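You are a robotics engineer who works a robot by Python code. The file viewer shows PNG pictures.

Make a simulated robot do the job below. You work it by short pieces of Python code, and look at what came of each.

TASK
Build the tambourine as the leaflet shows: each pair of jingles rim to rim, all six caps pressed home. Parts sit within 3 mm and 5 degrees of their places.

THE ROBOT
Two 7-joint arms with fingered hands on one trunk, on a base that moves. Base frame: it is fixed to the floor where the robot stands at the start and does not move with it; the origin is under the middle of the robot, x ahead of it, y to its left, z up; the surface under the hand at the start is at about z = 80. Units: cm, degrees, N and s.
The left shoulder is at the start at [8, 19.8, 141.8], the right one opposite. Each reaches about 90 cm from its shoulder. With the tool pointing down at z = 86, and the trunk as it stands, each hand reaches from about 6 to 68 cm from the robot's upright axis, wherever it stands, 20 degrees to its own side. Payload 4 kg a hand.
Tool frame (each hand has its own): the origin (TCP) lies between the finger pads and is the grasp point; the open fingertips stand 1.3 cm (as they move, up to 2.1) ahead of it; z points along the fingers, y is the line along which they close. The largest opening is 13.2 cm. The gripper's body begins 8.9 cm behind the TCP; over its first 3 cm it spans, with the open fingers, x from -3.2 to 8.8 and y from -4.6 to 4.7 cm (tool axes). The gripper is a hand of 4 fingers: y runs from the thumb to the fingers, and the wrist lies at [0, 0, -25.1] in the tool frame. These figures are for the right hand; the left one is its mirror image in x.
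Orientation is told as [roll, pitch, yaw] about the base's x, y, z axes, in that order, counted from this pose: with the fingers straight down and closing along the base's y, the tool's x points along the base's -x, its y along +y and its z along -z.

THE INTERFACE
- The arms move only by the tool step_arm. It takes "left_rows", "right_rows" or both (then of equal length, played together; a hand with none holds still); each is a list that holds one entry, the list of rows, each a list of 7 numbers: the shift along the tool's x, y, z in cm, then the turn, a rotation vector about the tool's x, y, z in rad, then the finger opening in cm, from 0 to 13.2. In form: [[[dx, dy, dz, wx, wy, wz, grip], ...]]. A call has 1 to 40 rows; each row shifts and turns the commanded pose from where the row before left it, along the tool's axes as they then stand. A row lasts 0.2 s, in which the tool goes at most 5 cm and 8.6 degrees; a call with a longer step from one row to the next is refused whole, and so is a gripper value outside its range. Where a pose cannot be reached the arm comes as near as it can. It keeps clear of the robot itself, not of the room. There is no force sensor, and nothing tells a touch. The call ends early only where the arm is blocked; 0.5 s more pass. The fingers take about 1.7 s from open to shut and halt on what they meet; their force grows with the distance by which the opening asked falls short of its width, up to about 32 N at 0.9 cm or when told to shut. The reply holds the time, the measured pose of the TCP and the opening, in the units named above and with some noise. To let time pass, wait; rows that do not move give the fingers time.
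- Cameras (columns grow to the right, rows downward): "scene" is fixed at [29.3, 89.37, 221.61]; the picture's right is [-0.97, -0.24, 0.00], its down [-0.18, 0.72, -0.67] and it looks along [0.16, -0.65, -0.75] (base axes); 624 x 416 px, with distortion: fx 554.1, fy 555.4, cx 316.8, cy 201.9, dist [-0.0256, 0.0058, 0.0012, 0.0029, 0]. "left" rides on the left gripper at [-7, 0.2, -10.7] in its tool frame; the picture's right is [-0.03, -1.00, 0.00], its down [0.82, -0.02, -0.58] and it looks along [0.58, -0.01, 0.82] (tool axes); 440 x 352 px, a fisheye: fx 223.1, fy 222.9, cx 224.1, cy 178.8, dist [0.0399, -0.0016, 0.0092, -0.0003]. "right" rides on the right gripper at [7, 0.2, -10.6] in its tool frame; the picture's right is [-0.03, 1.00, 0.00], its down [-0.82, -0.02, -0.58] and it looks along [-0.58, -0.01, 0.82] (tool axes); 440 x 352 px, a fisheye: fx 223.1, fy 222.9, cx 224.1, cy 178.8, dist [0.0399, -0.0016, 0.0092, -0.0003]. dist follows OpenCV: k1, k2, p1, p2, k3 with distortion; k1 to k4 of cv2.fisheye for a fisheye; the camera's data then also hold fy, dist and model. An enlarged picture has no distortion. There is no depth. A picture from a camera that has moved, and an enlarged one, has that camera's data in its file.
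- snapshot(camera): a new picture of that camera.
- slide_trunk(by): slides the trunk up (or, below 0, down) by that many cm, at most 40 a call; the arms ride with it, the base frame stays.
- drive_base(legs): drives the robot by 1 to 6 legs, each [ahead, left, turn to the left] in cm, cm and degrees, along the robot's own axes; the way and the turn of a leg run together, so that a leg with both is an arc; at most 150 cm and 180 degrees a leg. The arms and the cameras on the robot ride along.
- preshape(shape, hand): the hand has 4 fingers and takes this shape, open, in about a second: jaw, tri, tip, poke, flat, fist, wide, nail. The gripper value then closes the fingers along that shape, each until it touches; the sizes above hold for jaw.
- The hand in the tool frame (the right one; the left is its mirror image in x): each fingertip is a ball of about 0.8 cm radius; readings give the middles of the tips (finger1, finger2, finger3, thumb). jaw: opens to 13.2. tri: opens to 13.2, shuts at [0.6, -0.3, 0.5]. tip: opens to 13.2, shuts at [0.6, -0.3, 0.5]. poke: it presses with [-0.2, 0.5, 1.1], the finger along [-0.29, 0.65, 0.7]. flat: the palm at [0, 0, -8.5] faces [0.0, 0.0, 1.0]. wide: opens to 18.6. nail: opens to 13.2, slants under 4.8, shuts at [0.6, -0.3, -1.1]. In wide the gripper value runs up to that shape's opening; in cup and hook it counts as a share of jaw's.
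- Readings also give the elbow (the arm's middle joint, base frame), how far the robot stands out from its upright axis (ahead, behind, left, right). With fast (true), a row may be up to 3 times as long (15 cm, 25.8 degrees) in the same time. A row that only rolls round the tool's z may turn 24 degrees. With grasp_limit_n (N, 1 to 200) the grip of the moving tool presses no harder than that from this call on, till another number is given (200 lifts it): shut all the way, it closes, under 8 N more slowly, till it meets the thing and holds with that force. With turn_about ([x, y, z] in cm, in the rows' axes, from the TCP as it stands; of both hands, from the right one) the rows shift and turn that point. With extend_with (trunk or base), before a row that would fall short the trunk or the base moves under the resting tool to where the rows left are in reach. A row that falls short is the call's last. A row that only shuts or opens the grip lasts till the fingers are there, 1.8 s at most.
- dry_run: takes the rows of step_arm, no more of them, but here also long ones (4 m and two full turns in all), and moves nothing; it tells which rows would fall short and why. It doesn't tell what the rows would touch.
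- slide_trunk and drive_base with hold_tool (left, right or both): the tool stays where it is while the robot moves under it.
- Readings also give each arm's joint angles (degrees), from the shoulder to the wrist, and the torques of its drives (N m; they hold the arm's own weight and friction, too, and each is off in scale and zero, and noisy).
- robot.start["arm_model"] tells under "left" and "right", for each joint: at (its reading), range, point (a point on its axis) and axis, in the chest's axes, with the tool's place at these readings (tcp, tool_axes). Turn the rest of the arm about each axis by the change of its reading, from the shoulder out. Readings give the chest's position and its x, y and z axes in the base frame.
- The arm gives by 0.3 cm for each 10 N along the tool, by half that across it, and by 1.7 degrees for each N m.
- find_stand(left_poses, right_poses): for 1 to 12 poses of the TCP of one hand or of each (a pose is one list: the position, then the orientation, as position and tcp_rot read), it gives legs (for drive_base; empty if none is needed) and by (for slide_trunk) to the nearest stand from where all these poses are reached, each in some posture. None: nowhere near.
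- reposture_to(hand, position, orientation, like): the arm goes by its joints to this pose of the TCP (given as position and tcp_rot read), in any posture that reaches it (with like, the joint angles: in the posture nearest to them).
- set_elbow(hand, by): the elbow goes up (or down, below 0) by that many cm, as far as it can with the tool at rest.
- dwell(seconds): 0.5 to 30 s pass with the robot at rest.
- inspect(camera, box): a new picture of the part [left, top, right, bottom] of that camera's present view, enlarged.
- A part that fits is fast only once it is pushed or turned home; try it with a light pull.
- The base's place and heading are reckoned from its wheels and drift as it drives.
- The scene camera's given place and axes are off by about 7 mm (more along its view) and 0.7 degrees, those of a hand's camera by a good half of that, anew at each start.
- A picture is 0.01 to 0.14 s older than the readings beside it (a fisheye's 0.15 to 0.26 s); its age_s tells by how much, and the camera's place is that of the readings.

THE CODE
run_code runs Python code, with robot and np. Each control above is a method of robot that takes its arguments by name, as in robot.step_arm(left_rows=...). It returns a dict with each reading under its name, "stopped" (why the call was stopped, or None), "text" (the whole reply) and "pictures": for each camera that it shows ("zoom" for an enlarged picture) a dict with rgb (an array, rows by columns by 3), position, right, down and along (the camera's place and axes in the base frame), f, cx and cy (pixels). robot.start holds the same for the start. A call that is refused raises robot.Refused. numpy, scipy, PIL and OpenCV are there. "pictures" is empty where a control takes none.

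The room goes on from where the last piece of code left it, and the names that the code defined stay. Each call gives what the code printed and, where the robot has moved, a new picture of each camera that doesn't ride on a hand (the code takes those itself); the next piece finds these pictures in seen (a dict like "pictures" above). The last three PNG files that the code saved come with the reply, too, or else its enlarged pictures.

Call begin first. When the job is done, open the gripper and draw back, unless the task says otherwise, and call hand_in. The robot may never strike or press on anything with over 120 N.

Request:
begin()

```text
The code runs in /workdir/runs/start0.
time_s: 0.0
left_position: [38.13, 7.82, 106.94]
left_tcp_rot: [0.0, 0.1, -0.1]
left_grip_width: 13.21
left_shape: jaw
left_fingertips: [[-1.75, 7.35, 0.5], [1.8, 7.41, 0.47], [1.81, -7.34, 0.52], [-1.81, -7.43, 0.51]]
left_joint angles: [-21.7, -43.1, 92.0, 68.7, 107.5, 162.1, -140.8]
left_joint torques: [0.31, 5.1, 11.97, 6.51, 0.03, -0.09, -0.16]
left_elbow: [11.05, 18.44, 121.4]
right_position: [38.66, -33.68, 103.71]
right_tcp_rot: [0.0, 0.0, 0.0]
right_grip_width: 13.2
right_shape: jaw
right_fingertips: [[1.84, 7.4, 0.55], [-1.83, 7.32, 0.5], [-1.88, -7.37, 0.51], [1.84, -7.41, 0.56]]
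right_joint angles: [24.5, -35.6, 80.4, 71.2, 112.6, 156.5, -2.0]
right_joint torques: [0.24, 6.43, 11.63, 6.0, -0.04, 0.03, 0.04]
right_elbow: [12.18, -21.87, 118.99]
trunk travel left (down, up): [-82.7, 1.3]
robot x, y, heading: [-0.06, 0.23, -0.1]
stands out: [47.6, 27.5, 31.2, 42.0]
chest position: [0.3, -0.02, 141.69]
chest axes: [[1.0, 0.0, -0.0012], [0.0, 1.0, 0.0005], [0.0012, -0.0005, 1.0]]
at 0 s; pictures: scene
```

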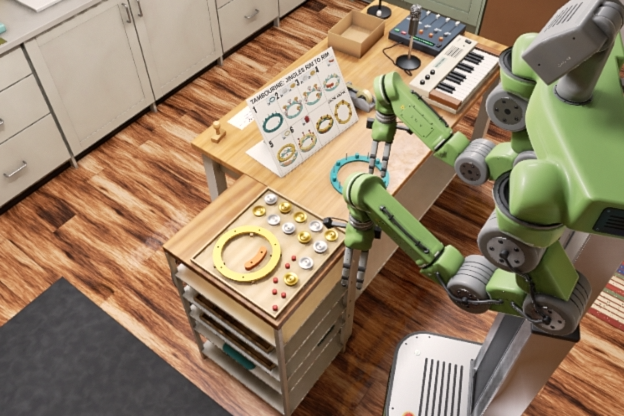

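```python
from PIL import Image
import json
print(robot.start.keys())
print(robot.start['arm_model'])
r=robot.inspect(camera='scene', box=[240,40,370,180]); Image.fromarray(r['pictures']['zoom']['rgb']).save('a.png')
print(r['pictures']['zoom'].keys(), r['pictures']['zoom']['rgb'].shape)
r=robot.inspect(camera='scene', box=[185,180,355,330]); Image.fromarray(r['pictures']['zoom']['rgb']).save('b.png')
r=robot.inspect(camera='scene', box=[310,130,410,210]); Image.fromarray(r['pictures']['zoom']['rgb']).save('c.png')
print(r['text'])
```

```text
dict_keys(['stopped', 'text', 'time_s', 'left_position', 'left_tcp_rot', 'left_grip_width', 'left_shape', 'left_fingertips', 'left_joint angles', 'left_joint torques', 'left_elbow', 'right_position', 'right_tcp_rot', 'right_grip_width', 'right_shape', 'right_fingertips', 'right_joint angles', 'right_joint torques', 'right_elbow', 'trunk travel left (down, up)', 'robot x, y, heading', 'stands out', 'chest position', 'chest axes', 'pictures', 'arm_model'])
{'left': {'at': [-21.73, -43.09, 92.01, 68.69, 107.47, 162.12, -140.81], 'range': [[-107.0, 107.0], [-66.0, 124.0], [-26.0, 95.0], [2.0, 147.0], [-164.0, 164.0], [-164.0, 164.0], [-172.0, 172.0]], 'point': [[7.82, 19.82, 10.02], [7.83, 19.82, 0.01], [-2.81, 24.06, -12.27], [11.16, 18.49, -20.56], [20.75, 14.67, -19.22], [37.81, 7.87, -9.58], [37.82, 7.87, -16.58]], 'axis': [[-0.0012, 0.0005, 1.0], [-0.3703, -0.9289, 0.0], [-0.3703, -0.9289, 0.0], [-0.3703, -0.9289, 0.0], [-0.8225, 0.3279, -0.4647], [-0.6717, 0.5475, 0.499], [-0.0013, 0.0006, 1.0]], 'slides': [False, False, False, False, False, False, False], 'tcp': [37.85, 7.86, -34.71], 'tool_axes': [[-1.0, 0.0001, -0.0013], [0.0001, 1.0, -0.0006], [0.0013, -0.0006, -1.0]]}, 'right': {'at': [24.52, -35.64, 80.42, 71.21, 112.56, 156.54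, -1.97], 'range': [[-107.0, 107.0], [-66.0, 124.0], [-26.0, 95.0], [2.0, 147.0], [-164.0, 164.0], [-164.0, 164.0], [-172.0, 172.0]], 'point': [[7.82, -19.68, 10.04], [7.83, -19.69, 0.03], [-1.06, -15.63, -13.63], [12.04, -21.61, -22.99], [21.46, -25.9, -21.94], [38.42, -33.64, -12.83], [38.43, -33.64, -19.83]], 'axis': [[0.0012, -0.0005, -1.0], [-0.415, -0.9098, -0.0001], [-0.415, -0.9098, -0.0001], [-0.415, -0.9098, -0.0001], [0.8173, -0.3729, 0.4393], [0.8663, -0.03, -0.4986], [0.0018, -0.0005, -1.0]], 'slides': [False, False, False, False, False, False, False], 'tcp': [38.47, -33.65, -37.96], 'tool_axes': [[-1.0, 0.0001, -0.0018], [0.0001, 1.0, -0.0005], [0.0018, -0.0005, -1.0]]}}
dict_keys(['position', 'right', 'down', 'along', 'f', 'cx', 'cy', 'age_s', 'rgb']) (414, 624, 3)
5.18 times; it has an f, cx and cy of its own
at 0 s; pictures: a.png, b.png, c.png
```

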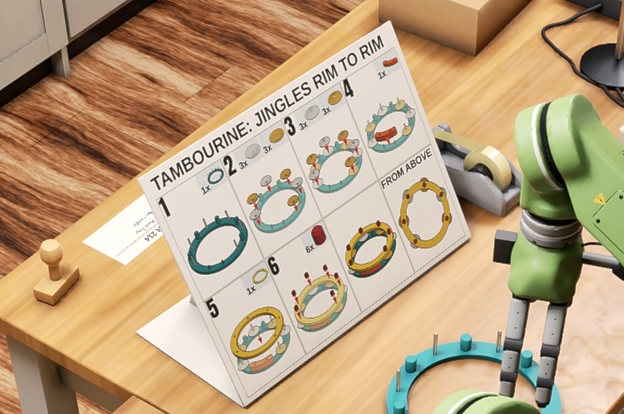

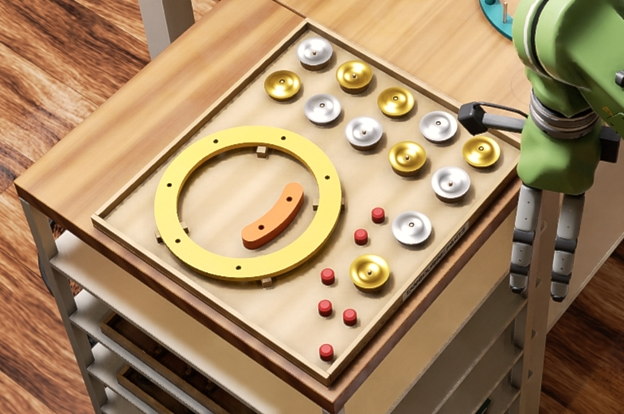

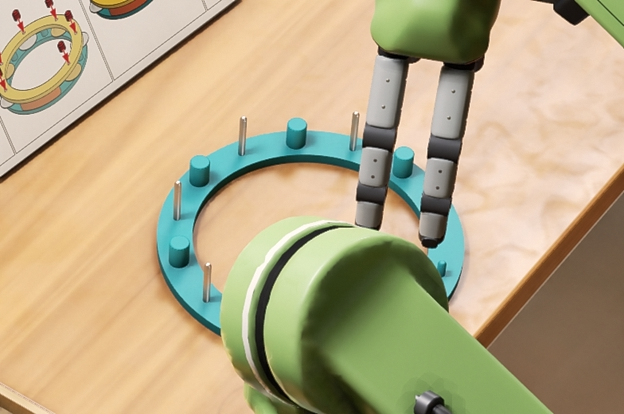

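```python
r=robot.inspect(camera='scene', box=[260,60,330,130]); Image.fromarray(r['pictures']['zoom']['rgb']).save('a.png')
l=robot.snapshot(camera='left'); Image.fromarray(l['pictures']['left']['rgb']).resize((880,704),Image.LANCZOS).save('b.png')
l2=robot.snapshot(camera='right'); Image.fromarray(l2['pictures']['right']['rgb']).resize((880,704),Image.LANCZOS).save('c.png')
print({k:v for k,v in l['pictures']['left'].items() if k!='rgb'})
print({k:v for k,v in l2['pictures']['right'].items() if k!='rgb'})
print({k:v for k,v in robot.start['pictures']['scene'].items() if k!='rgb'})
```

```text
{'position': array([ 45.24,   7.93, 117.45]), 'right': array([ 2.620e-02, -9.997e-01, -8.000e-04]), 'down': array([-0.8158, -0.0217,  0.578 ]), 'along': array([-0.5779, -0.0145, -0.816 ]), 'f': 223.1, 'cx': 224.1, 'cy': 178.8, 'fy': 222.9, 'dist': array([ 0.0399, -0.0016,  0.0092, -0.0003]), 'model': 'fisheye', 'age_s': 0.236}
{'position': array([ 31.74, -33.61, 114.36]), 'right': array([ 2.620e-02,  9.997e-01, -2.000e-04]), 'down': array([ 0.8164, -0.0212,  0.5772]), 'along': array([ 0.5769, -0.0154, -0.8167]), 'f': 223.1, 'cx': 224.1, 'cy': 178.8, 'fy': 222.9, 'dist': array([ 0.0399, -0.0016,  0.0092, -0.0003]), 'model': 'fisheye', 'age_s': 0.168}
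{'position': array([ 29.3 ,  89.37, 221.61]), 'right': array([-0.9697, -0.2443,  0.    ]), 'down': array([-0.1822,  0.7233, -0.6661]), 'along': array([ 0.1627, -0.6459, -0.7459]), 'f': 554.1, 'cx': 316.8, 'cy': 201.9, 'fy': 555.4, 'dist': array([-0.0256,  0.0058,  0.0012,  0.0029,  0.    ]), 'model': 'radial', 'age_s': 0.067}
at 0 s; pictures: a.png, b.png, c.png
```

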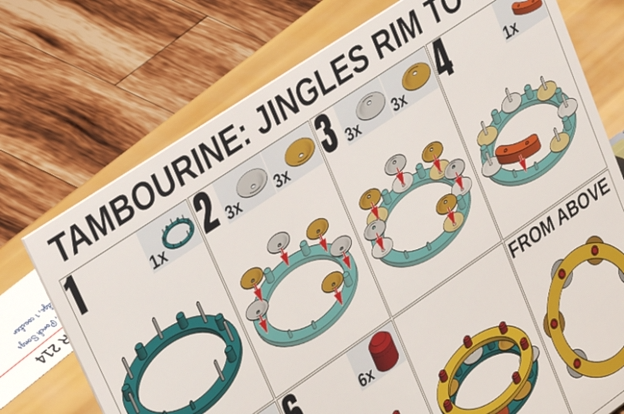

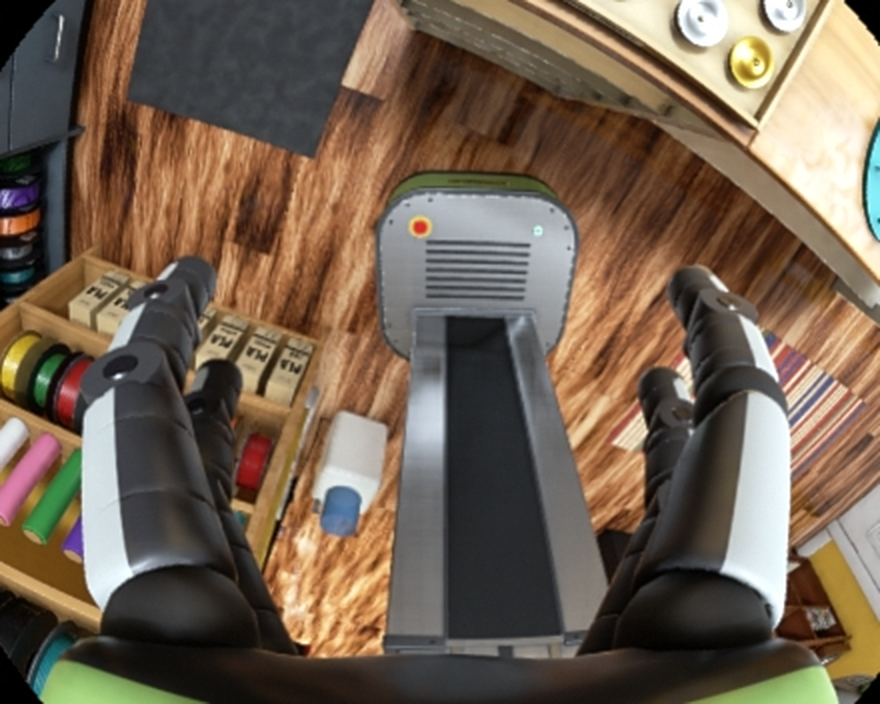

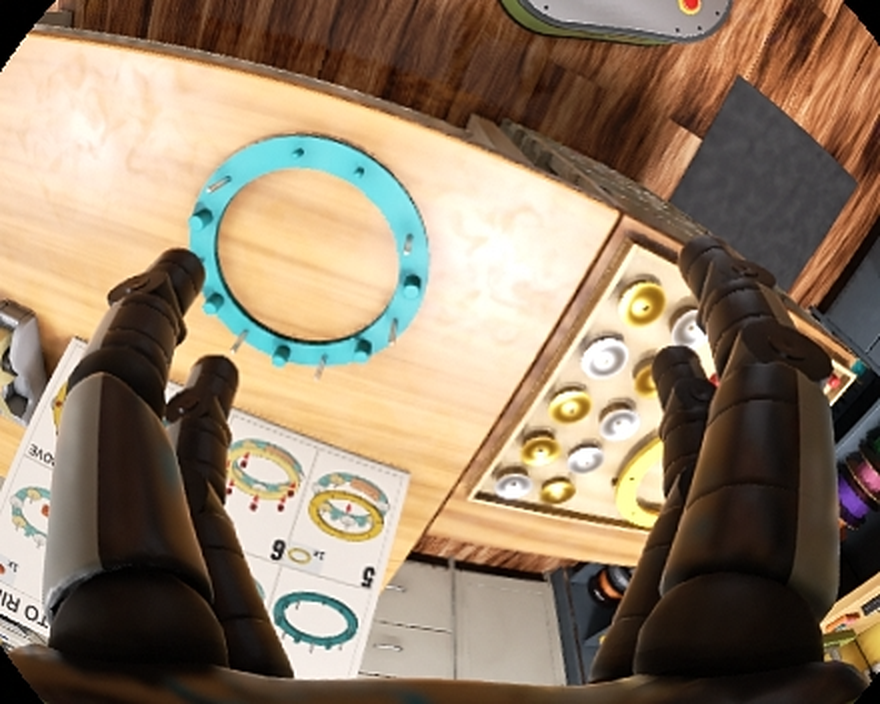

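```python
import cv2
from scipy.spatial.transform import Rotation as Rot
np.set_printoptions(precision=2,suppress=True,linewidth=160)
def ray(P,uv):
    uv=np.array(uv,float).reshape(-1,2)
    K=np.array([[P['f'],0,P['cx']],[0,P.get('fy',P['f']),P['cy']],[0,0,1.]])
    m=P.get('model')
    if m=='fisheye':
        n=cv2.fisheye.undistortPoints(uv.reshape(-1,1,2),K,np.array(P['dist'],float)).reshape(-1,2)
    elif m=='radial':
        n=cv2.undistortPoints(uv.reshape(-1,1,2),K,np.array(P['dist'],float)).reshape(-1,2)
    else:
        n=(uv-[P['cx'],P['cy']])/[K[0,0],K[1,1]]
    d=n[:,:1]*np.array(P['right'])+n[:,1:]*np.array(P['down'])+np.array(P['along'])
    return d/np.linalg.norm(d,axis=1,keepdims=True)
def bp(P,uv,z):
    d=ray(P,uv); o=np.array(P['position'])
    t=(z-o[2])/d[:,2]
    r=o+d*t[:,None]
    return r[0] if np.ndim(uv)==1 else r
def proj(P,X):
    X1=np.array(X,float).reshape(-1,3)-np.array(P['position'])
    c=np.stack([X1@np.array(P['right']),X1@np.array(P['down']),X1@np.array(P['along'])],1)
    K=np.array([[P['f'],0,P['cx']],[0,P.get('fy',P['f']),P['cy']],[0,0,1.]])
    m=P.get('model')
    if m=='fisheye':
        rr=np.hypot(c[:,0],c[:,1]); th=np.arctan2(rr,c[:,2]); k=P['dist']
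        td=th*(1+k[0]*th**2+k[1]*th**4+k[2]*th**6+k[3]*th**8)
        n=c[:,:2]/np.maximum(rr,1e-9)[:,None]*td[:,None]
        u=n*[K[0,0],K[1,1]]+[K[0,2],K[1,2]]
    elif m=='radial':
        u=cv2.projectPoints(c,np.zeros(3),np.zeros(3),K,np.array(P['dist'],float))[0].reshape(-1,2)
    else:
        u=c[:,:2]/c[:,2:]*[K[0,0],K[1,1]]+[K[0,2],K[1,2]]
    return u[0] if np.ndim(X)==1 else u
def tri(obs):
    A=np.zeros((3,3));b=np.zeros(3)
    for P,uv in obs:
        d=ray(P,uv)[0];M=np.eye(3)-np.outer(d,d);A+=M;b+=M@np.array(P['position'])
    X=np.linalg.solve(A,b)
    return X,[np.round(proj(P,X)-uv,1) for P,uv in obs]
def save(P,name,s=1):
    a=P['rgb'] if isinstance(P,dict) else P
    im=Image.fromarray(a)
    if s!=1: im=im.resize((int(a.shape[1]*s),int(a.shape[0]*s)),Image.LANCZOS)
    im.save(name)
def zoom(cam,box,name=None,s=1):
    P=robot.inspect(camera=cam,box=[int(b) for b in box])['pictures']['zoom']
    if name: save(P,name,s)
    return P
def snap(cam,name=None,s=2):
    P=robot.snapshot(camera=cam)['pictures'][cam]
    if name: save(P,name,s)
    return P
S0=robot.start['pictures']['scene']
R0=l2['pictures']['right']; L0=l['pictures']['left']
print('ring',bp(S0,[360,175],80), bp(R0,[154,123],80))
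for uv in [(269,187),(191,261),(277,327),(344,236)]: print('tray',bp(S0,uv,80))
for uv in [(281,178),(358,121),(163,248),(277,337),(244,177)]: print('oth',bp(S0,uv,80))
zoom('scene',[270,85,320,135],'a.png',1.5)
zoom('scene',[300,60,350,110],'b.png',1.5)
zoom('scene',[270,95,365,175],'c.png',1.5)
```

```text
ring [ 48.34 -49.53  80.  ] [ 44.29 -45.66  80.  ]
tray [ 78.19 -35.94  80.  ]
tray [92.43  0.42 80.  ]
tray [59.57 15.85 80.  ]
tray [ 48.01 -21.05  80.  ]
oth [ 75.35 -41.19  80.  ]
oth [ 54.88 -78.59  80.  ]
oth [103.15  -2.1   80.  ]
oth [58.66 18.86 80.  ]
oth [ 88.34 -38.45  80.  ]
at 0 s; pictures: a.png, b.png, c.png
```

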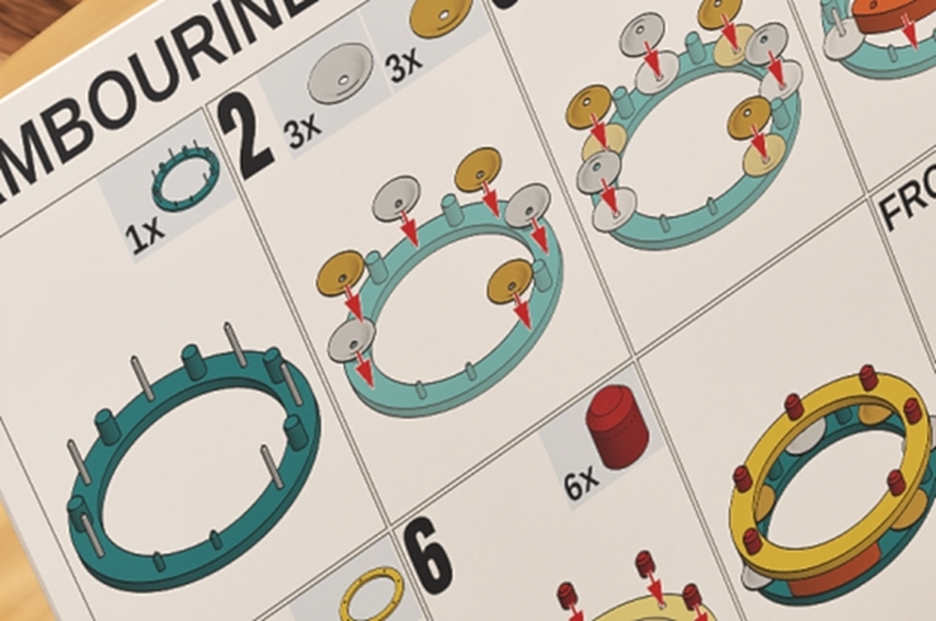

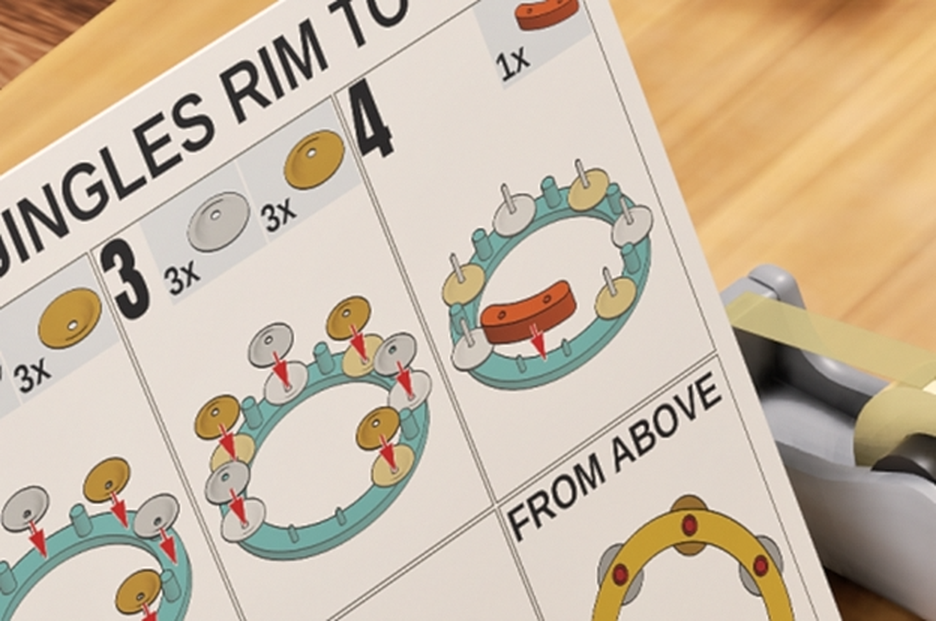

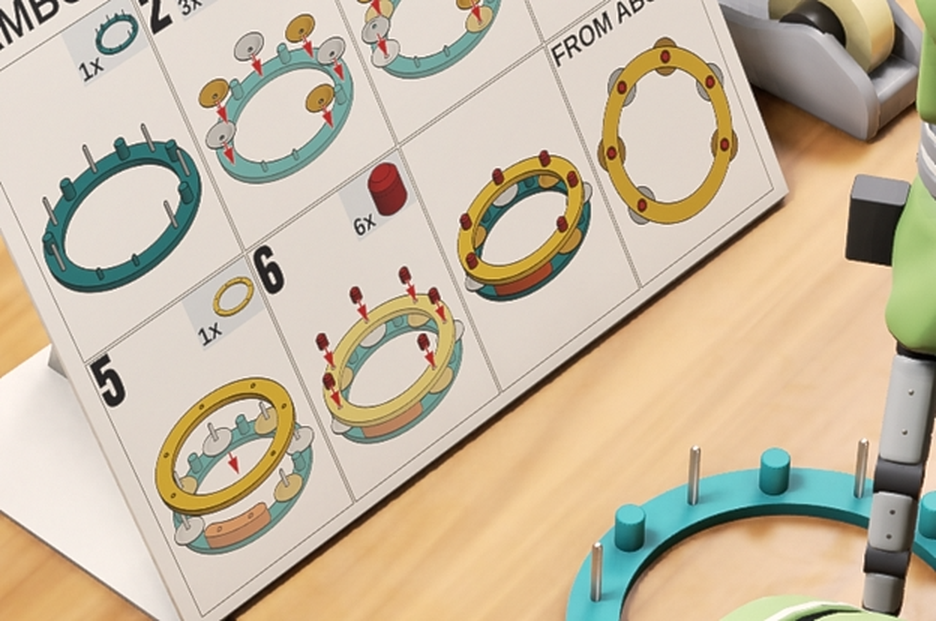

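```python
Z1=zoom('scene',[245,185,315,240],'a.png',1.6)
Z2=zoom('scene',[275,205,345,275],'b.png',1.6)
Z3=zoom('scene',[205,220,310,320],'c.png',1.6)
```

```text
at 0 s; pictures: a.png, b.png, c.png
```

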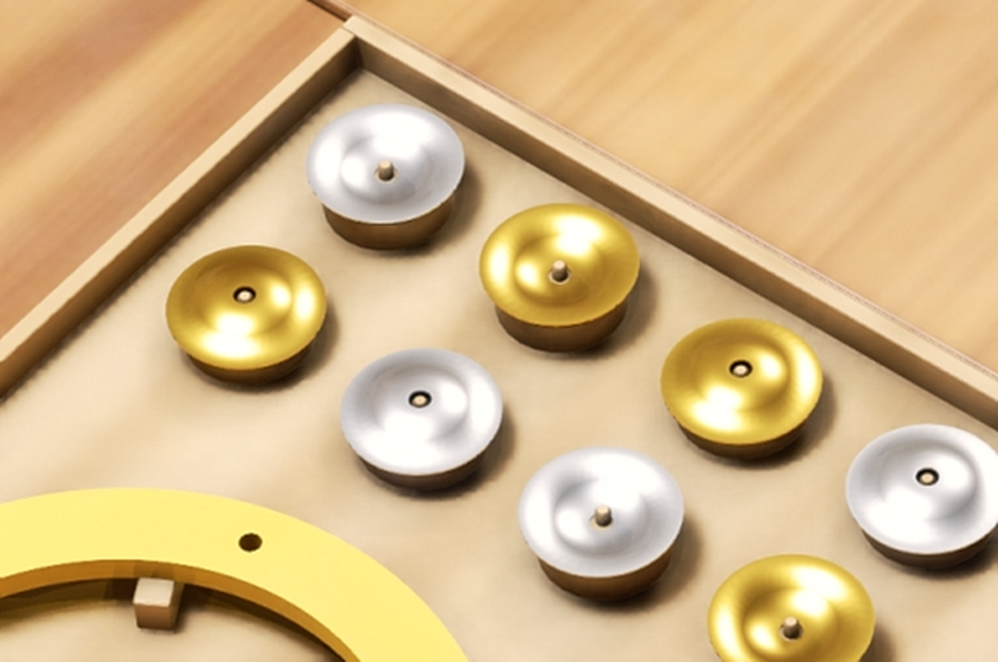

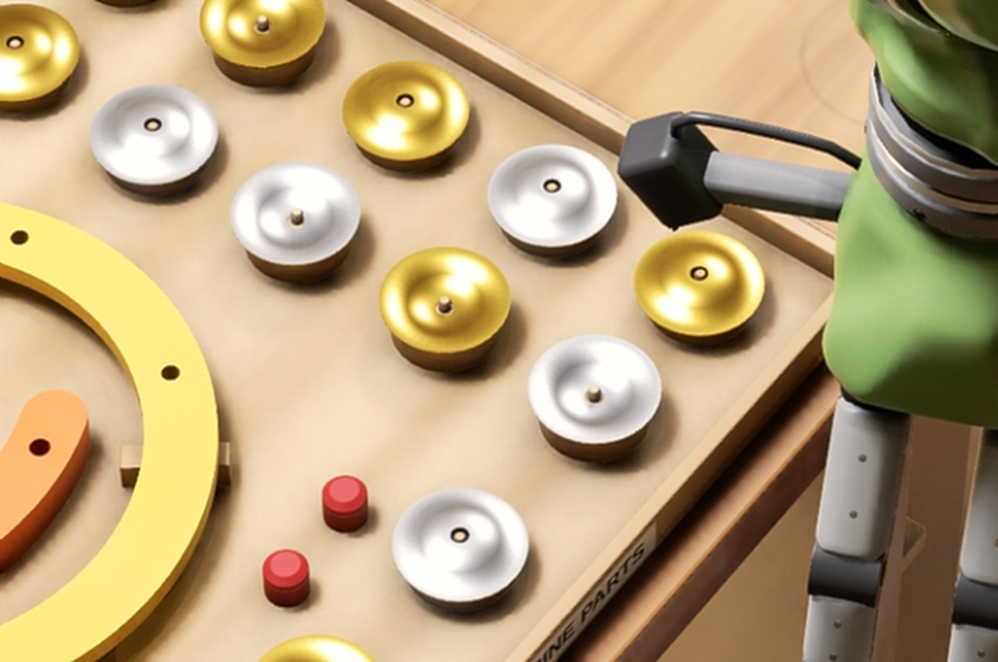

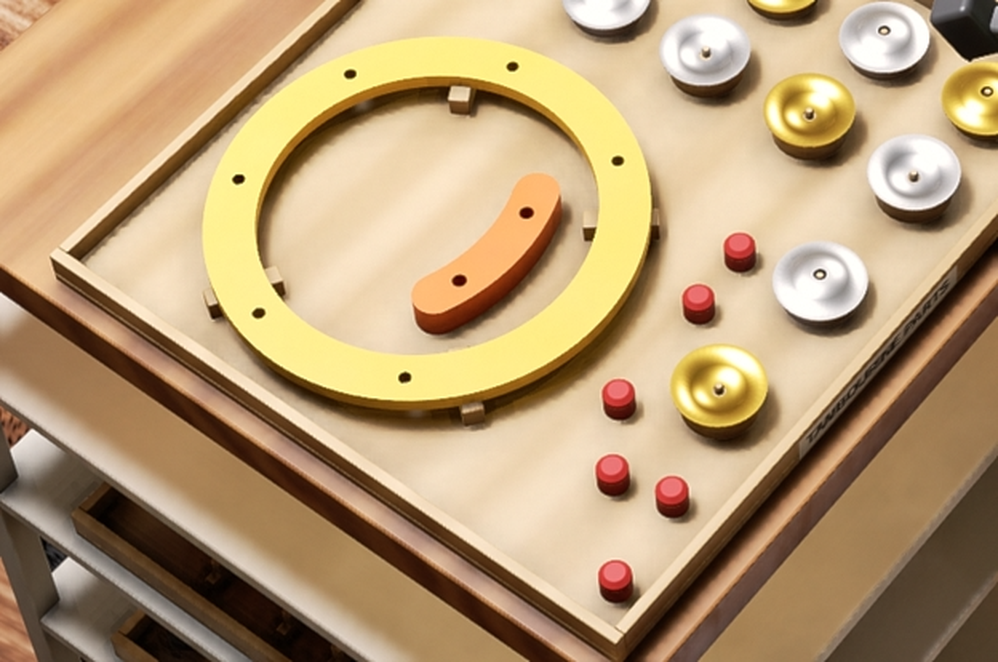

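```python
def zc(P,uv,s): # pixel in saved scaled picture -> pixel in P
    return (np.array(uv,float)+0.5)/s-0.5
# jingle centres: scene zooms vs right cam
pairs={'S_h1':((Z1,zc(Z1,(385,172),1.6)),(R0,zc(R0,(513,483),2))),
'G_d3':((Z2,zc(Z2,(699,273),1.6)),(R0,zc(R0,(641,302),2))),
'S_d2':((Z2,zc(Z2,(551,186),1.6)),(R0,zc(R0,(604,356),2))),
'G_d2':((Z2,zc(Z2,(405,100),1.6)),(R0,zc(R0,(570,404),2)))}
for k,v in pairs.items(): print(k,tri(v))
print(tri([(Z2,zc(Z2,(699,273),1.6)),(R0,zc(R0,(641,302),2)),(L0,zc(L0,(755,62),2))]))
for z in (80,82,84):
    print(z,'edge',bp(R0,[zc(R0,(40,30),2),zc(R0,(400,105),2),zc(R0,(620,210),2)],z).tolist())
    print('ring',bp(R0,[zc(R0,(310,135),2),zc(R0,(190,250),2),zc(R0,(428,250),2),zc(R0,(310,366),2)],z))
print('base',bp(L0,[zc(L0,(475,172),2),zc(L0,(378,230),2),zc(L0,(578,230),2)],25))
print(robot.start['text'])
```

```text
S_h1 (array([ 74.37, -27.74,  81.77]), [array([12.4, 25.1]), array([-2.6,  4.6])])
G_d3 (array([ 50.4 , -17.96,  82.69]), [array([23.1, 16.9]), array([-2.6,  8.5])])
S_d2 (array([ 56.25, -20.38,  82.39]), [array([20.8, 20.1]), array([-2.9,  7.9])])
G_d2 (array([ 62.24, -22.85,  82.14]), [array([18. , 22.5]), array([-3.2,  7.2])])
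(array([ 50.48, -17.61,  82.12]), [array([19.9, 28. ]), array([-1.9,  7.2]), array([4.4, 0.2])])
80 edge [[20.938895082568536, -68.0890985445058, 80.0], [33.460787098134, -37.195211440301634, 80.0], [41.60587666037372, -19.93285080096227, 80.0]]
ring [[ 35.13 -44.17  80.  ]
 [ 43.56 -57.09  80.  ]
 [ 45.14 -35.67  80.  ]
 [ 56.61 -47.92  80.  ]]
82 edge [[21.567597347843936, -66.0821661495986, 82.0], [33.36062486890618, -36.98652625751342, 82.0], [41.03161142985138, -20.728959601837573, 82.0]]
ring [[ 34.93 -43.56  82.  ]
 [ 42.87 -55.72  82.  ]
 [ 44.36 -35.55  82.  ]
 [ 55.16 -47.09  82.  ]]
84 edge [[22.196299613119344, -64.07523375469138, 84.0], [33.26046263967835, -36.777841074725195, 84.0], [40.45734619932905, -21.525068402712876, 84.0]]
ring [[ 34.73 -42.94  84.  ]
 [ 42.18 -54.36  84.  ]
 [ 43.58 -35.43  84.  ]
 [ 53.71 -46.25  84.  ]]
base [[ 26.52   2.13  25.  ]
 [ 13.4   22.49  25.  ]
 [ 15.07 -21.24  25.  ]]
time_s: 0.0
left_position: [38.13, 7.82, 106.94]
left_tcp_rot: [0.0, 0.1, -0.1]
left_grip_width: 13.21
left_shape: jaw
left_fingertips: [[-1.75, 7.35, 0.5], [1.8, 7.41, 0.47], [1.81, -7.34, 0.52], [-1.81, -7.43, 0.51]]
left_joint angles: [-21.7, -43.1, 92.0, 68.7, 107.5, 162.1, -140.8]
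left_joint torques: [0.31, 5.1, 11.97, 6.51, 0.03, -0.09, -0.16]
left_elbow: [11.05, 18.44, 121.4]
right_position: [38.66, -33.68, 103.71]
right_tcp_rot: [0.0, 0.0, 0.0]
right_grip_width: 13.2
right_shape: jaw
right_fingertips: [[1.84, 7.4, 0.55], [-1.83, 7.32, 0.5], [-1.88, -7.37, 0.51], [1.84, -7.41, 0.56]]
right_joint angles: [24.5, -35.6, 80.4, 71.2, 112.6, 156.5, -2.0]
right_joint torques: [0.24, 6.43, 11.63, 6.0, -0.04, 0.03, 0.04]
right_elbow: [12.18, -21.87, 118.99]
trunk travel left (down, up): [-82.7, 1.3]
robot x, y, heading: [-0.06, 0.23, -0.1]
stands out: [47.6, 27.5, 31.2, 42.0]
chest position: [0.3, -0.02, 141.69]
chest axes: [[1.0, 0.0, -0.0012], [0.0, 1.0, 0.0005], [0.0012, -0.0005, 1.0]]
at 0 s; pictures: none, as the robot has not moved
```

```python
print('bottle',bp(L0,[zc(L0,(360,412),2),zc(L0,(388,430),2),zc(L0,(345,535),2),zc(L0,(380,495),2)],8))
print('shelf',bp(L0,[zc(L0,(320,340),2),zc(L0,(90,255),2),zc(L0,(275,520),2)],40))
print('cab floor',bp(L0,[zc(L0,(410,28),2),zc(L0,(560,95),2),zc(L0,(680,135),2)],0))
print('cab top',bp(L0,[zc(L0,(520,0),2),zc(L0,(750,145),2),zc(L0,(878,265),2)],80))
print('scene cab floor',bp(S0,[(285,414),(350,345)],0), bp(S0,[(277,332),(346,240),(505,55)],80))
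for z in (20,25,30,35): print(z,bp(L0,[zc(L0,(475,172),2),zc(L0,(378,230),2),zc(L0,(578,230),2)],z).tolist(), bp(S0,[(440,335),(400,345),(388,400)],z).tolist())
S=zoom('scene',[250,180,624,416],'a.png',1.5)
zoom('scene',[330,0,560,170],'b.png',1.5)
```

```text
bottle [[ -55.19   35.08    8.  ]
 [ -63.21   26.1     8.  ]
 [-132.93   50.89    8.  ]
 [-100.52   31.84    8.  ]]
shelf [[ -5.64  33.95  40.  ]
 [ 16.44  87.26  40.  ]
 [-75.26  60.99  40.  ]]
cab floor [[ 57.93  17.54   0.  ]
 [ 43.1  -19.75   0.  ]
 [ 37.26 -54.39   0.  ]]
cab top [[ 51.86   2.77  80.  ]
 [ 43.14 -19.42  80.  ]
 [ 33.76 -43.77  80.  ]]
scene cab floor [[ 62.33  10.82   0.  ]
 [ 43.26 -25.12   0.  ]] [[  59.11   17.37   80.  ]
 [  47.04  -19.61   80.  ]
 [  -0.27 -139.87   80.  ]]
20 [[25.50570848392815, 1.8201499506703573, 20.0], [11.676047924032652, 23.280236020786145, 20.0], [13.439774079318287, -22.814622276221524, 20.0]] [[7.8261777310726615, -27.913545079638425, 20.0], [22.769657634372475, -19.638563038892727, 20.0], [23.802701263346243, 3.5318451013424124, 20.0]]
25 [[26.518242681776883, 2.1336363564851153, 25.0], [13.398159369695414, 22.49264053485561, 25.0], [15.07139162270883, -21.237166028082914, 25.0]] [[8.358736192183901, -25.00487127676064, 25.0], [22.931612457189484, -16.935111745829573, 25.0], [23.939036235238852, 5.660661997792431, 25.0]]
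30 [[27.53077687962562, 2.447122762299874, 30.0], [15.120270815358186, 21.705045048925072, 30.0], [16.703009166099378, -19.6597097799443, 30.0]] [[8.891294653295137, -22.09619747388284, 30.0], [23.093567280006496, -14.23166045276642, 30.0], [24.07537120713146, 7.78947889424245, 30.0]]
35 [[28.543311077474357, 2.760609168114633, 35.0], [16.842382261020955, 20.917449562994534, 35.0], [18.33462670948992, -18.08225353180569, 35.0]] [[9.423853114406377, -19.187523671005053, 35.0], [23.255522102823505, -11.528209159703252, 35.0], [24.21170617902407, 9.918295790692468, 35.0]]
at 0 s; pictures: a.png, b.png
```

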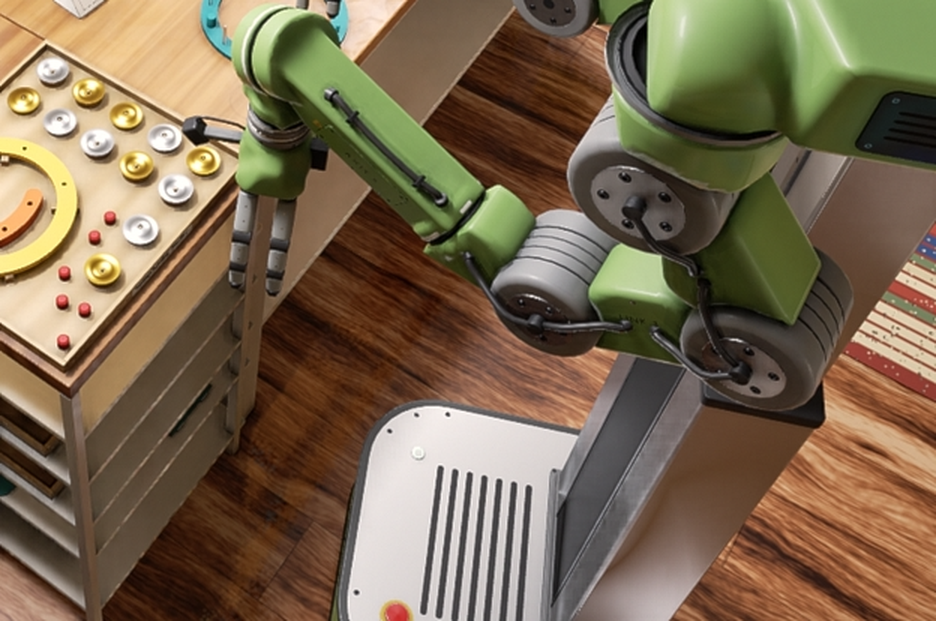

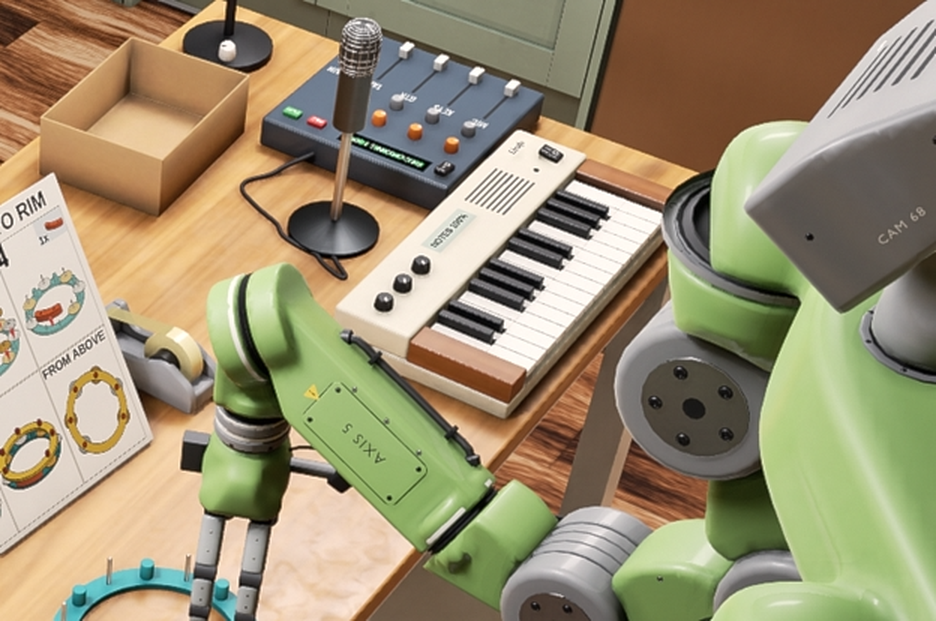

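```python
r=robot.drive_base(legs=[[0,-14,0],[0,0,-22],[6.5,0,0]])
print(r['text'])
```

```text
time_s: 3.9
left_position: [44.59, -24.11, 106.8]
left_tcp_rot: [0.2, 0.4, -21.9]
left_grip_width: 13.21
left_shape: jaw
left_fingertips: [[-1.75, 7.35, 0.5], [1.8, 7.41, 0.47], [1.81, -7.34, 0.52], [-1.81, -7.43, 0.51]]
left_joint angles: [-21.7, -43.2, 92.3, 68.5, 107.4, 162.2, -140.9]
left_joint torques: [-0.52, 5.21, 12.2, 6.52, -0.04, -0.01, -0.08]
left_elbow: [23.27, -3.94, 121.1]
right_position: [29.65, -62.73, 103.52]
right_tcp_rot: [0.2, 0.2, -22.0]
right_grip_width: 13.2
right_shape: jaw
right_fingertips: [[1.84, 7.4, 0.55], [-1.83, 7.32, 0.5], [-1.88, -7.37, 0.51], [1.84, -7.41, 0.56]]
right_joint angles: [24.5, -35.7, 80.6, 71.1, 112.4, 156.7, -2.1]
right_joint torques: [0.42, 6.29, 11.9, 6.16, 0.02, 0.01, -0.01]
right_elbow: [9.19, -41.49, 118.93]
trunk travel left (down, up): [-82.7, 1.3]
robot x, y, heading: [5.93, -17.0, -21.8]
stands out: [48.0, 27.5, 31.2, 42.0]
chest position: [6.7, -17.06, 141.66]
chest axes: [[0.9277, -0.3732, -0.005], [0.3732, 0.9278, 0.0006], [0.0044, -0.0024, 1.0]]
at 4 s; pictures: scene
```

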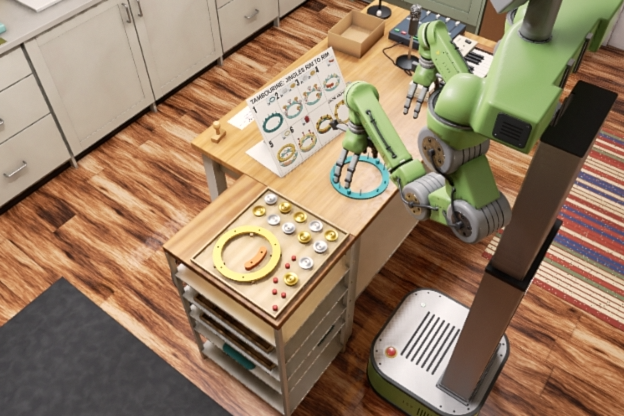

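```python
RD=np.diag([-1.,1,-1])
def rpy2R(rpy): return Rot.from_euler('xyz',rpy,degrees=True).as_matrix()@RD
def R2rpy(R): return Rot.from_matrix(R@RD).as_euler('xyz',degrees=True)
ST={'last':r}
def upd(r):
    if 'left_position' in r: ST['last']=r
    return r
def pose(h,r=None):
    r=r or ST['last']
    return np.array(r[h+'_position'],float),rpy2R(r[h+'_tcp_rot'])
GR={'left':13.2,'right':13.2}
def mkrows(p0,Ra,p1,Rb,g0,g1,step=3.0,astep=7.0,nmin=1):
    rv=Rot.from_matrix(Ra.T@Rb).as_rotvec()
    n=int(max(nmin,np.ceil(np.linalg.norm(p1-p0)/step),np.ceil(np.degrees(np.linalg.norm(rv))/astep)))
    rows=[];R=Ra.copy();dR=Rot.from_rotvec(rv/n).as_matrix()
    for i in range(n):
        d=R.T@((p1-p0)/n)
        rows.append([*map(float,d),*map(float,rv/n),float(g1)])
        R=R@dR
    return rows
HD=-21.8
def NT(n,t,z):  # bench frame (normal, along) to base
    a=np.radians(-22.0); return np.array([n*np.cos(a)-t*np.sin(a),n*np.sin(a)+t*np.cos(a),z])
def toNT(p):
    a=np.radians(-22.0); p=np.array(p); return np.stack([p[...,0]*np.cos(a)+p[...,1]*np.sin(a),-p[...,0]*np.sin(a)+p[...,1]*np.cos(a),p[...,2]],-1)
r=upd(robot.slide_trunk(by=-6))
p0,Ra=pose('left')
for name,p in [('farjingle',NT(79.5,2,82)),('far2',NT(79,9,82)),('near',NT(53,2,82)),('cap',NT(54,33,81)),('ringY',NT(62,24,82)),('pinR',NT(59,-35,82)),('pinF',NT(68,-26,82)),('handle',NT(50,-26,82)),('handleUp',NT(50,-26,95))]:
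    for yaw in (HD,HD+90):
        rows=mkrows(p0,Ra,p,rpy2R([0,0,yaw]),13.2,13.2,step=5,astep=8)
        d=robot.dry_run(left_rows=[rows]); print(name,yaw,d['text'][:400])
print(r['text'])
```

```text
farjingle -21.8 left hand would fall short: row 8 (row 8: the arm is stretched; short by 1.6 cm and 0.0 degrees; the last pose is in reach with the trunk moved by -5.0 cm; with extend_with the robot looks for a place from which the rows are in reach)
left fingertips at the last pose, as now bent (base frame): [[78.7, -21.9, 81.5], [75.4, -20.6, 81.5], [69.9, -34.3, 81.5], [73.2, -35.7, 81.5]]
farjingle 68.2 left hand would fall short: row 12 (row 12: the arm is stretched; short by 1.6 cm and 4.0 degrees; the last pose is in reach with the trunk moved by -5.0 cm; with extend_with the robot looks for a place from which the rows are in reach)
left fingertips at the last pose, as now bent (base frame): [[68.1, -23.7, 81.5], [66.8, -27.0, 81.5], [80.5, -32.5, 81.5], [81.9, -29.2, 81.5]]
far2 -21.8 left hand would fall short: row 8 (row 8: the arm is stretched; short by 1.0 cm and 0.0 degrees; the last pose is in reach with the trunk moved by -5.0 cm; with extend_with the robot looks for a place from which the rows are in reach)
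left fingertips at the last pose, as now bent (base frame): [[80.9, -15.2, 81.5], [77.5, -13.9, 81.5], [72.0, -27.6, 81.5], [75.4, -28.9, 81.5]]
far2 68.2 left hand would fall short: row 12 (row 12: the arm is stretched; short by 1.0 cm and 2.0 degrees; the last pose is in reach with the trunk moved by -5.0 cm; with extend_with the robot looks for a place from which the rows are in reach)
left fingertips at the last pose, as now bent (base frame): [[70.3, -17.0, 81.5], [68.9, -20.3, 81.5], [82.7, -25.8, 81.5], [84.0, -22.5, 81.5]]
near -21.8 every row is in reach
left fingertips at the last pose, as now bent (base frame): [[54.2, -12.0, 81.5], [50.8, -10.6, 81.5], [45.3, -24.4, 81.5], [48.7, -25.7, 81.5]]
near 68.2 every row is in reach
left fingertips at the last pose, as now bent (base frame): [[43.5, -13.7, 81.5], [42.2, -17.1, 81.5], [55.9, -22.6, 81.5], [57.3, -19.2, 81.5]]
cap -21.8 every row is in reach
left fingertips at the last pose, as now bent (base frame): [[66.7, 16.4, 80.4], [63.4, 17.7, 80.4], [57.9, 4.0, 80.4], [61.2, 2.6, 80.4]]
cap 68.2 every row is in reach
left fingertips at the last pose, as now bent (base frame): [[56.1, 14.6, 80.3], [54.7, 11.3, 80.4], [68.5, 5.8, 80.4], [69.8, 9.1, 80.4]]
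ringY -21.8 every row is in reach
left fingertips at the last pose, as now bent (base frame): [[70.8, 5.1, 81.4], [67.4, 6.4, 81.4], [61.9, -7.3, 81.4], [65.3, -8.7, 81.4]]
ringY 68.2 every row is in reach
left fingertips at the last pose, as now bent (base frame): [[60.1, 3.3, 81.4], [58.8, -0.1, 81.4], [72.5, -5.6, 81.4], [73.9, -2.2, 81.4]]
pinR -21.8 every row is in reach
left fingertips at the last pose, as now bent (base frame): [[45.8, -48.5, 81.6], [42.5, -47.2, 81.6], [37.0, -60.9, 81.6], [40.3, -62.3, 81.6]]
pinR 68.2 every row is in reach
left fingertips at the last pose, as now bent (base frame): [[35.3, -50.3, 81.6], [33.9, -53.7, 81.6], [47.7, -59.1, 81.6], [49.0, -55.8, 81.6]]
pinF -21.8 every row is in reach
left fingertips at the last pose, as now bent (base frame): [[57.6, -43.5, 81.6], [54.2, -42.2, 81.6], [48.7, -55.9, 81.6], [52.1, -57.3, 81.6]]
pinF 68.2 every row is in reach
left fingertips at the last pose, as now bent (base frame): [[47.0, -45.3, 81.6], [45.6, -48.7, 81.6], [59.4, -54.2, 81.6], [60.7, -50.8, 81.6]]
handle -21.8 every row is in reach
left fingertips at the last pose, as now bent (base frame): [[40.9, -36.8, 81.5], [37.6, -35.5, 81.5], [32.1, -49.2, 81.6], [35.4, -50.5, 81.6]]
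handle 68.2 every row is in reach
left fingertips at the last pose, as now bent (base frame): [[30.3, -38.6, 81.6], [28.9, -41.9, 81.6], [42.7, -47.4, 81.6], [44.0, -44.1, 81.6]]
handleUp -21.8 every row is in reach
left fingertips at the last pose, as now bent (base frame): [[40.9, -36.8, 94.5], [37.5, -35.4, 94.5], [32.0, -49.2, 94.6], [35.4, -50.5, 94.6]]
handleUp 68.2 every row is in reach
left fingertips at the last pose, as now bent (base frame): [[30.3, -38.5, 94.5], [28.9, -41.9, 94.5], [42.7, -47.4, 94.6], [44.0, -44.0, 94.6]]
time_s: 5.2
left_position: [44.39, -23.69, 101.01]
left_tcp_rot: [0.2, 0.2, -21.9]
left_grip_width: 13.21
left_shape: jaw
left_fingertips: [[-1.75, 7.35, 0.5], [1.8, 7.41, 0.47], [1.81, -7.34, 0.52], [-1.81, -7.43, 0.51]]
left_joint angles: [-21.6, -42.6, 91.2, 69.0, 107.5, 162.1, -140.9]
left_joint torques: [0.4, 5.67, 11.82, 7.02, 0.06, -0.14, -0.09]
left_elbow: [23.4, -3.8, 115.03]
right_position: [29.42, -62.61, 97.77]
right_tcp_rot: [0.1, 0.0, -22.0]
right_grip_width: 13.2
right_shape: jaw
right_fingertips: [[1.84, 7.4, 0.55], [-1.83, 7.32, 0.5], [-1.88, -7.37, 0.51], [1.84, -7.41, 0.56]]
right_joint angles: [24.5, -35.1, 79.4, 71.7, 112.4, 156.7, -2.1]
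right_joint torques: [0.08, 6.97, 11.49, 6.35, 0.07, -0.06, 0.06]
right_elbow: [9.22, -41.6, 112.94]
trunk travel left (down, up): [-76.7, 7.3]
robot x, y, heading: [5.88, -16.98, -21.8]
stands out: [47.7, 27.5, 31.1, 42.0]
chest position: [6.16, -17.05, 135.99]
chest axes: [[0.9277, -0.3732, -0.0014], [0.3732, 0.9277, 0.0005], [0.0011, -0.001, 1.0]]
at 5 s; pictures: scene
```

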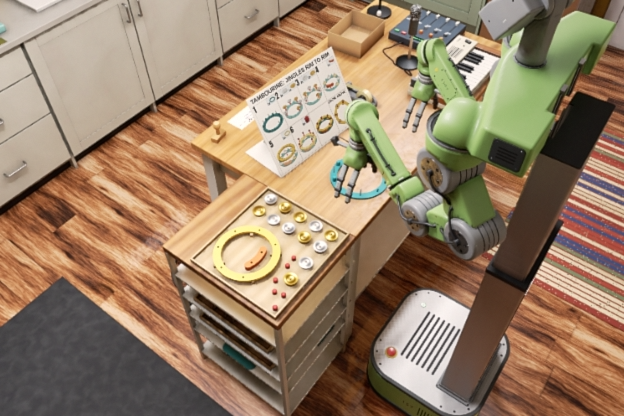

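```python
r=upd(robot.slide_trunk(by=-8,hold_tool='both'))
print(r['text'])
CMD={h:pose(h) for h in ('left','right')}
def status(h,r=None):
    r=r or ST['last']; p,R=pose(h,r)
    e=p-CMD[h][0]; ea=np.degrees(Rot.from_matrix(R@CMD[h][1].T).as_rotvec())
    print(h,'pos',p,'NT',toNT(p),'rpy',r[h+'_tcp_rot'],'grip',r[h+'_grip_width'],'err',e,ea,'j',r[h+'_joint angles'],'stopped',r.get('stopped'),'t',r['time_s'])
def move(h,p=None,R=None,g=None,step=3.0,astep=7.0,nmin=1,hold=0,quiet=False,check=True,**kw):
    p0,Ra=CMD[h]
    p=p0 if p is None else np.array(p,float)
    if R is None: R=Ra
    elif np.ndim(R)==0: R=rpy2R([0,0,R])
    elif np.ndim(R)==1: R=rpy2R(R)
    g=GR[h] if g is None else g
    rows=mkrows(p0,Ra,p,R,GR[h],g,step,astep,nmin)+[[0,0,0,0,0,0,float(g)]]*hold
    if check and (np.linalg.norm(p-p0)>4 or np.linalg.norm(Rot.from_matrix(Ra.T@R).as_rotvec())>0.2):
        d=robot.dry_run(**{h+'_rows':[rows[:40]]})
        if 'every row is in reach' not in d['text']: raise RuntimeError(d['text'])
    for i in range(0,len(rows),40):
        r=upd(robot.step_arm(**{h+'_rows':[rows[i:i+40]]},**kw))
        if r['stopped']:
            print('STOPPED',r['text']); CMD[h]=pose(h); GR[h]=g; raise RuntimeError('stopped')
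    CMD[h]=(p,R); GR[h]=g
    if not quiet: status(h)
    return r
r=move('left',NT(55,6,98),HD)
r=move('left',None,HD+90)
print(r['text'])
```

```text
time_s: 6.1
left_position: [44.39, -23.68, 101.05]
left_tcp_rot: [0.1, 0.1, -21.9]
left_grip_width: 13.21
left_shape: jaw
left_fingertips: [[-1.75, 7.35, 0.5], [1.8, 7.41, 0.47], [1.81, -7.34, 0.52], [-1.81, -7.43, 0.51]]
left_joint angles: [-21.6, -42.5, 91.5, 69.0, 105.5, 164.3, -142.9]
left_joint torques: [-0.14, 4.58, 11.47, 6.61, 0.08, -0.13, -0.09]
left_elbow: [23.61, -3.82, 115.31]
left hand out of reach, approached as far as the arm can: row 1
right_position: [29.43, -62.6, 97.74]
right_tcp_rot: [0.1, 0.0, -22.0]
right_grip_width: 13.2
right_shape: jaw
right_fingertips: [[1.84, 7.4, 0.55], [-1.83, 7.32, 0.5], [-1.88, -7.37, 0.51], [1.84, -7.41, 0.56]]
right_joint angles: [24.5, -34.8, 79.4, 72.0, 110.8, 158.5, -3.7]
right_joint torques: [0.39, 5.88, 11.8, 6.16, -0.01, -0.01, -0.03]
right_elbow: [9.33, -41.65, 112.22]
trunk travel left (down, up): [-75.8, 8.2]
robot x, y, heading: [5.88, -16.98, -21.8]
stands out: [47.6, 27.5, 31.1, 42.0]
chest position: [6.1, -16.88, 135.65]
chest axes: [[0.9277, -0.3732, -0.0012], [0.3732, 0.9277, 0.0005], [0.001, -0.0009, 1.0]]
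left pos [ 53.09 -15.05  98.06] NT [54.86  5.93 98.06] rpy [0.1, 0.1, -21.9] grip 13.21 err [-0.15 -0.01  0.06] [ 0.13  0.06 -0.1 ] j [-0.9, -34.1, 83.6, 65.3, 115.2, 153.6, -154.0] stopped None t 7.8
left pos [ 53.14 -15.09  98.01] NT [54.92  5.92 98.01] rpy [0.2, 0.0, 68.2] grip 13.21 err [-0.1  -0.05  0.01] [ 0.07  0.19 -0.  ] j [-0.9, -28.9, 72.8, 72.9, 109.9, 159.6, -69.2] stopped None t 10.7
time_s: 10.7
left_position: [53.14, -15.09, 98.01]
left_tcp_rot: [0.2, 0.0, 68.2]
left_grip_width: 13.21
left_shape: jaw
left_fingertips: [[-1.75, 7.35, 0.5], [1.8, 7.41, 0.47], [1.81, -7.34, 0.52], [-1.81, -7.43, 0.51]]
left_joint angles: [-0.9, -28.9, 72.8, 72.9, 109.9, 159.6, -69.2]
left_joint torques: [-0.37, 7.36, 11.54, 6.93, -0.12, -0.02, -0.11]
left_elbow: [26.49, -4.08, 112.47]
right_position: [29.43, -62.6, 97.74]
right_tcp_rot: [0.0, 0.0, -22.0]
right_grip_width: 13.2
right_shape: jaw
right_fingertips: [[1.84, 7.4, 0.55], [-1.83, 7.32, 0.5], [-1.88, -7.37, 0.51], [1.84, -7.41, 0.56]]
right_joint angles: [24.5, -33.4, 75.3, 74.1, 112.6, 156.5, -1.9]
right_joint torques: [-0.32, 6.49, 11.28, 6.14, -0.04, 0.02, 0.03]
right_elbow: [9.15, -41.53, 112.92]
left joints allow a turn about the tool's z of: [110.0, -240.0]
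trunk travel left (down, up): [-76.6, 7.4]
robot x, y, heading: [5.88, -16.98, -21.8]
stands out: [51.4, 27.5, 28.6, 42.0]
chest position: [6.17, -16.94, 136.87]
chest axes: [[0.9277, -0.3732, -0.0014], [0.3732, 0.9277, 0.0003], [0.0012, -0.0008, 1.0]]
at 11 s; pictures: scene
```

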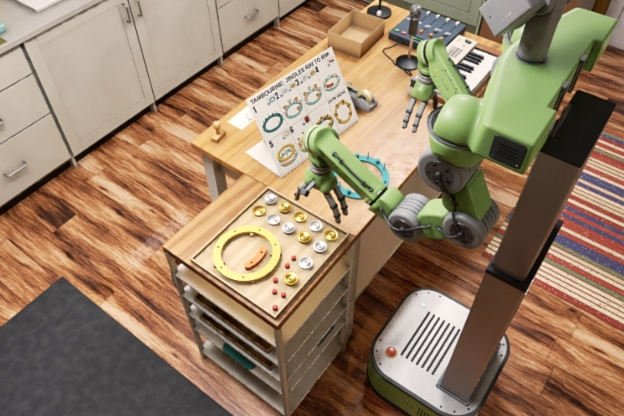

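```python
r=move('left',NT(62,6,94),HD+90)
P=snap('left','a.png')
Z=zoom('left',[120,20,320,180],'b.png',1.5)
print({k:v for k,v in P.items() if k!='rgb'}); print({k:v for k,v in Z.items() if k!='rgb'},Z['rgb'].shape)
import time
t=time.time()
pp=[]
for i in range(8):
    rr=robot.snapshot(camera='left'); Q=rr['pictures']['left']; pp.append(np.r_[Q['position'],Q['right'],Q['along']])
print(time.time()-t, np.array(pp).std(0)*100, rr.keys())
```

```text
left pos [ 59.71 -17.89  93.9 ] NT [62.06  5.78 93.9 ] rpy [0.4, 0.1, 68.0] grip 13.21 err [-0.02 -0.23 -0.1 ] [ 0.06  0.41 -0.2 ] j [-0.9, -7.9, 55.0, 64.3, 121.8, 145.7, -57.5] stopped None t 11.7
{'position': array([ 62.32, -11.51, 104.4 ]), 'right': array([ 0.94, -0.35, -0.01]), 'down': array([-0.28, -0.76,  0.58]), 'along': array([-0.21, -0.54, -0.81]), 'f': 223.1, 'cx': 224.1, 'cy': 178.8, 'fy': 222.9, 'dist': array([ 0.04, -0.  ,  0.01, -0.  ]), 'model': 'fisheye', 'age_s': 0.221}
{'position': array([ 62.32, -11.51, 104.4 ]), 'right': array([ 0.94, -0.35, -0.01]), 'down': array([-0.28, -0.76,  0.58]), 'along': array([-0.21, -0.54, -0.81]), 'f': 386.6, 'cx': 230.2, 'cy': 394.6, 'age_s': 0.221} (440, 440, 3)
6.46931791305542 [0. 0. 0. 0. 0. 0. 0. 0. 0.] dict_keys(['stopped', 'text', 'taken', 'pictures'])
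at 12 s; pictures: scene, a.png, b.png
```

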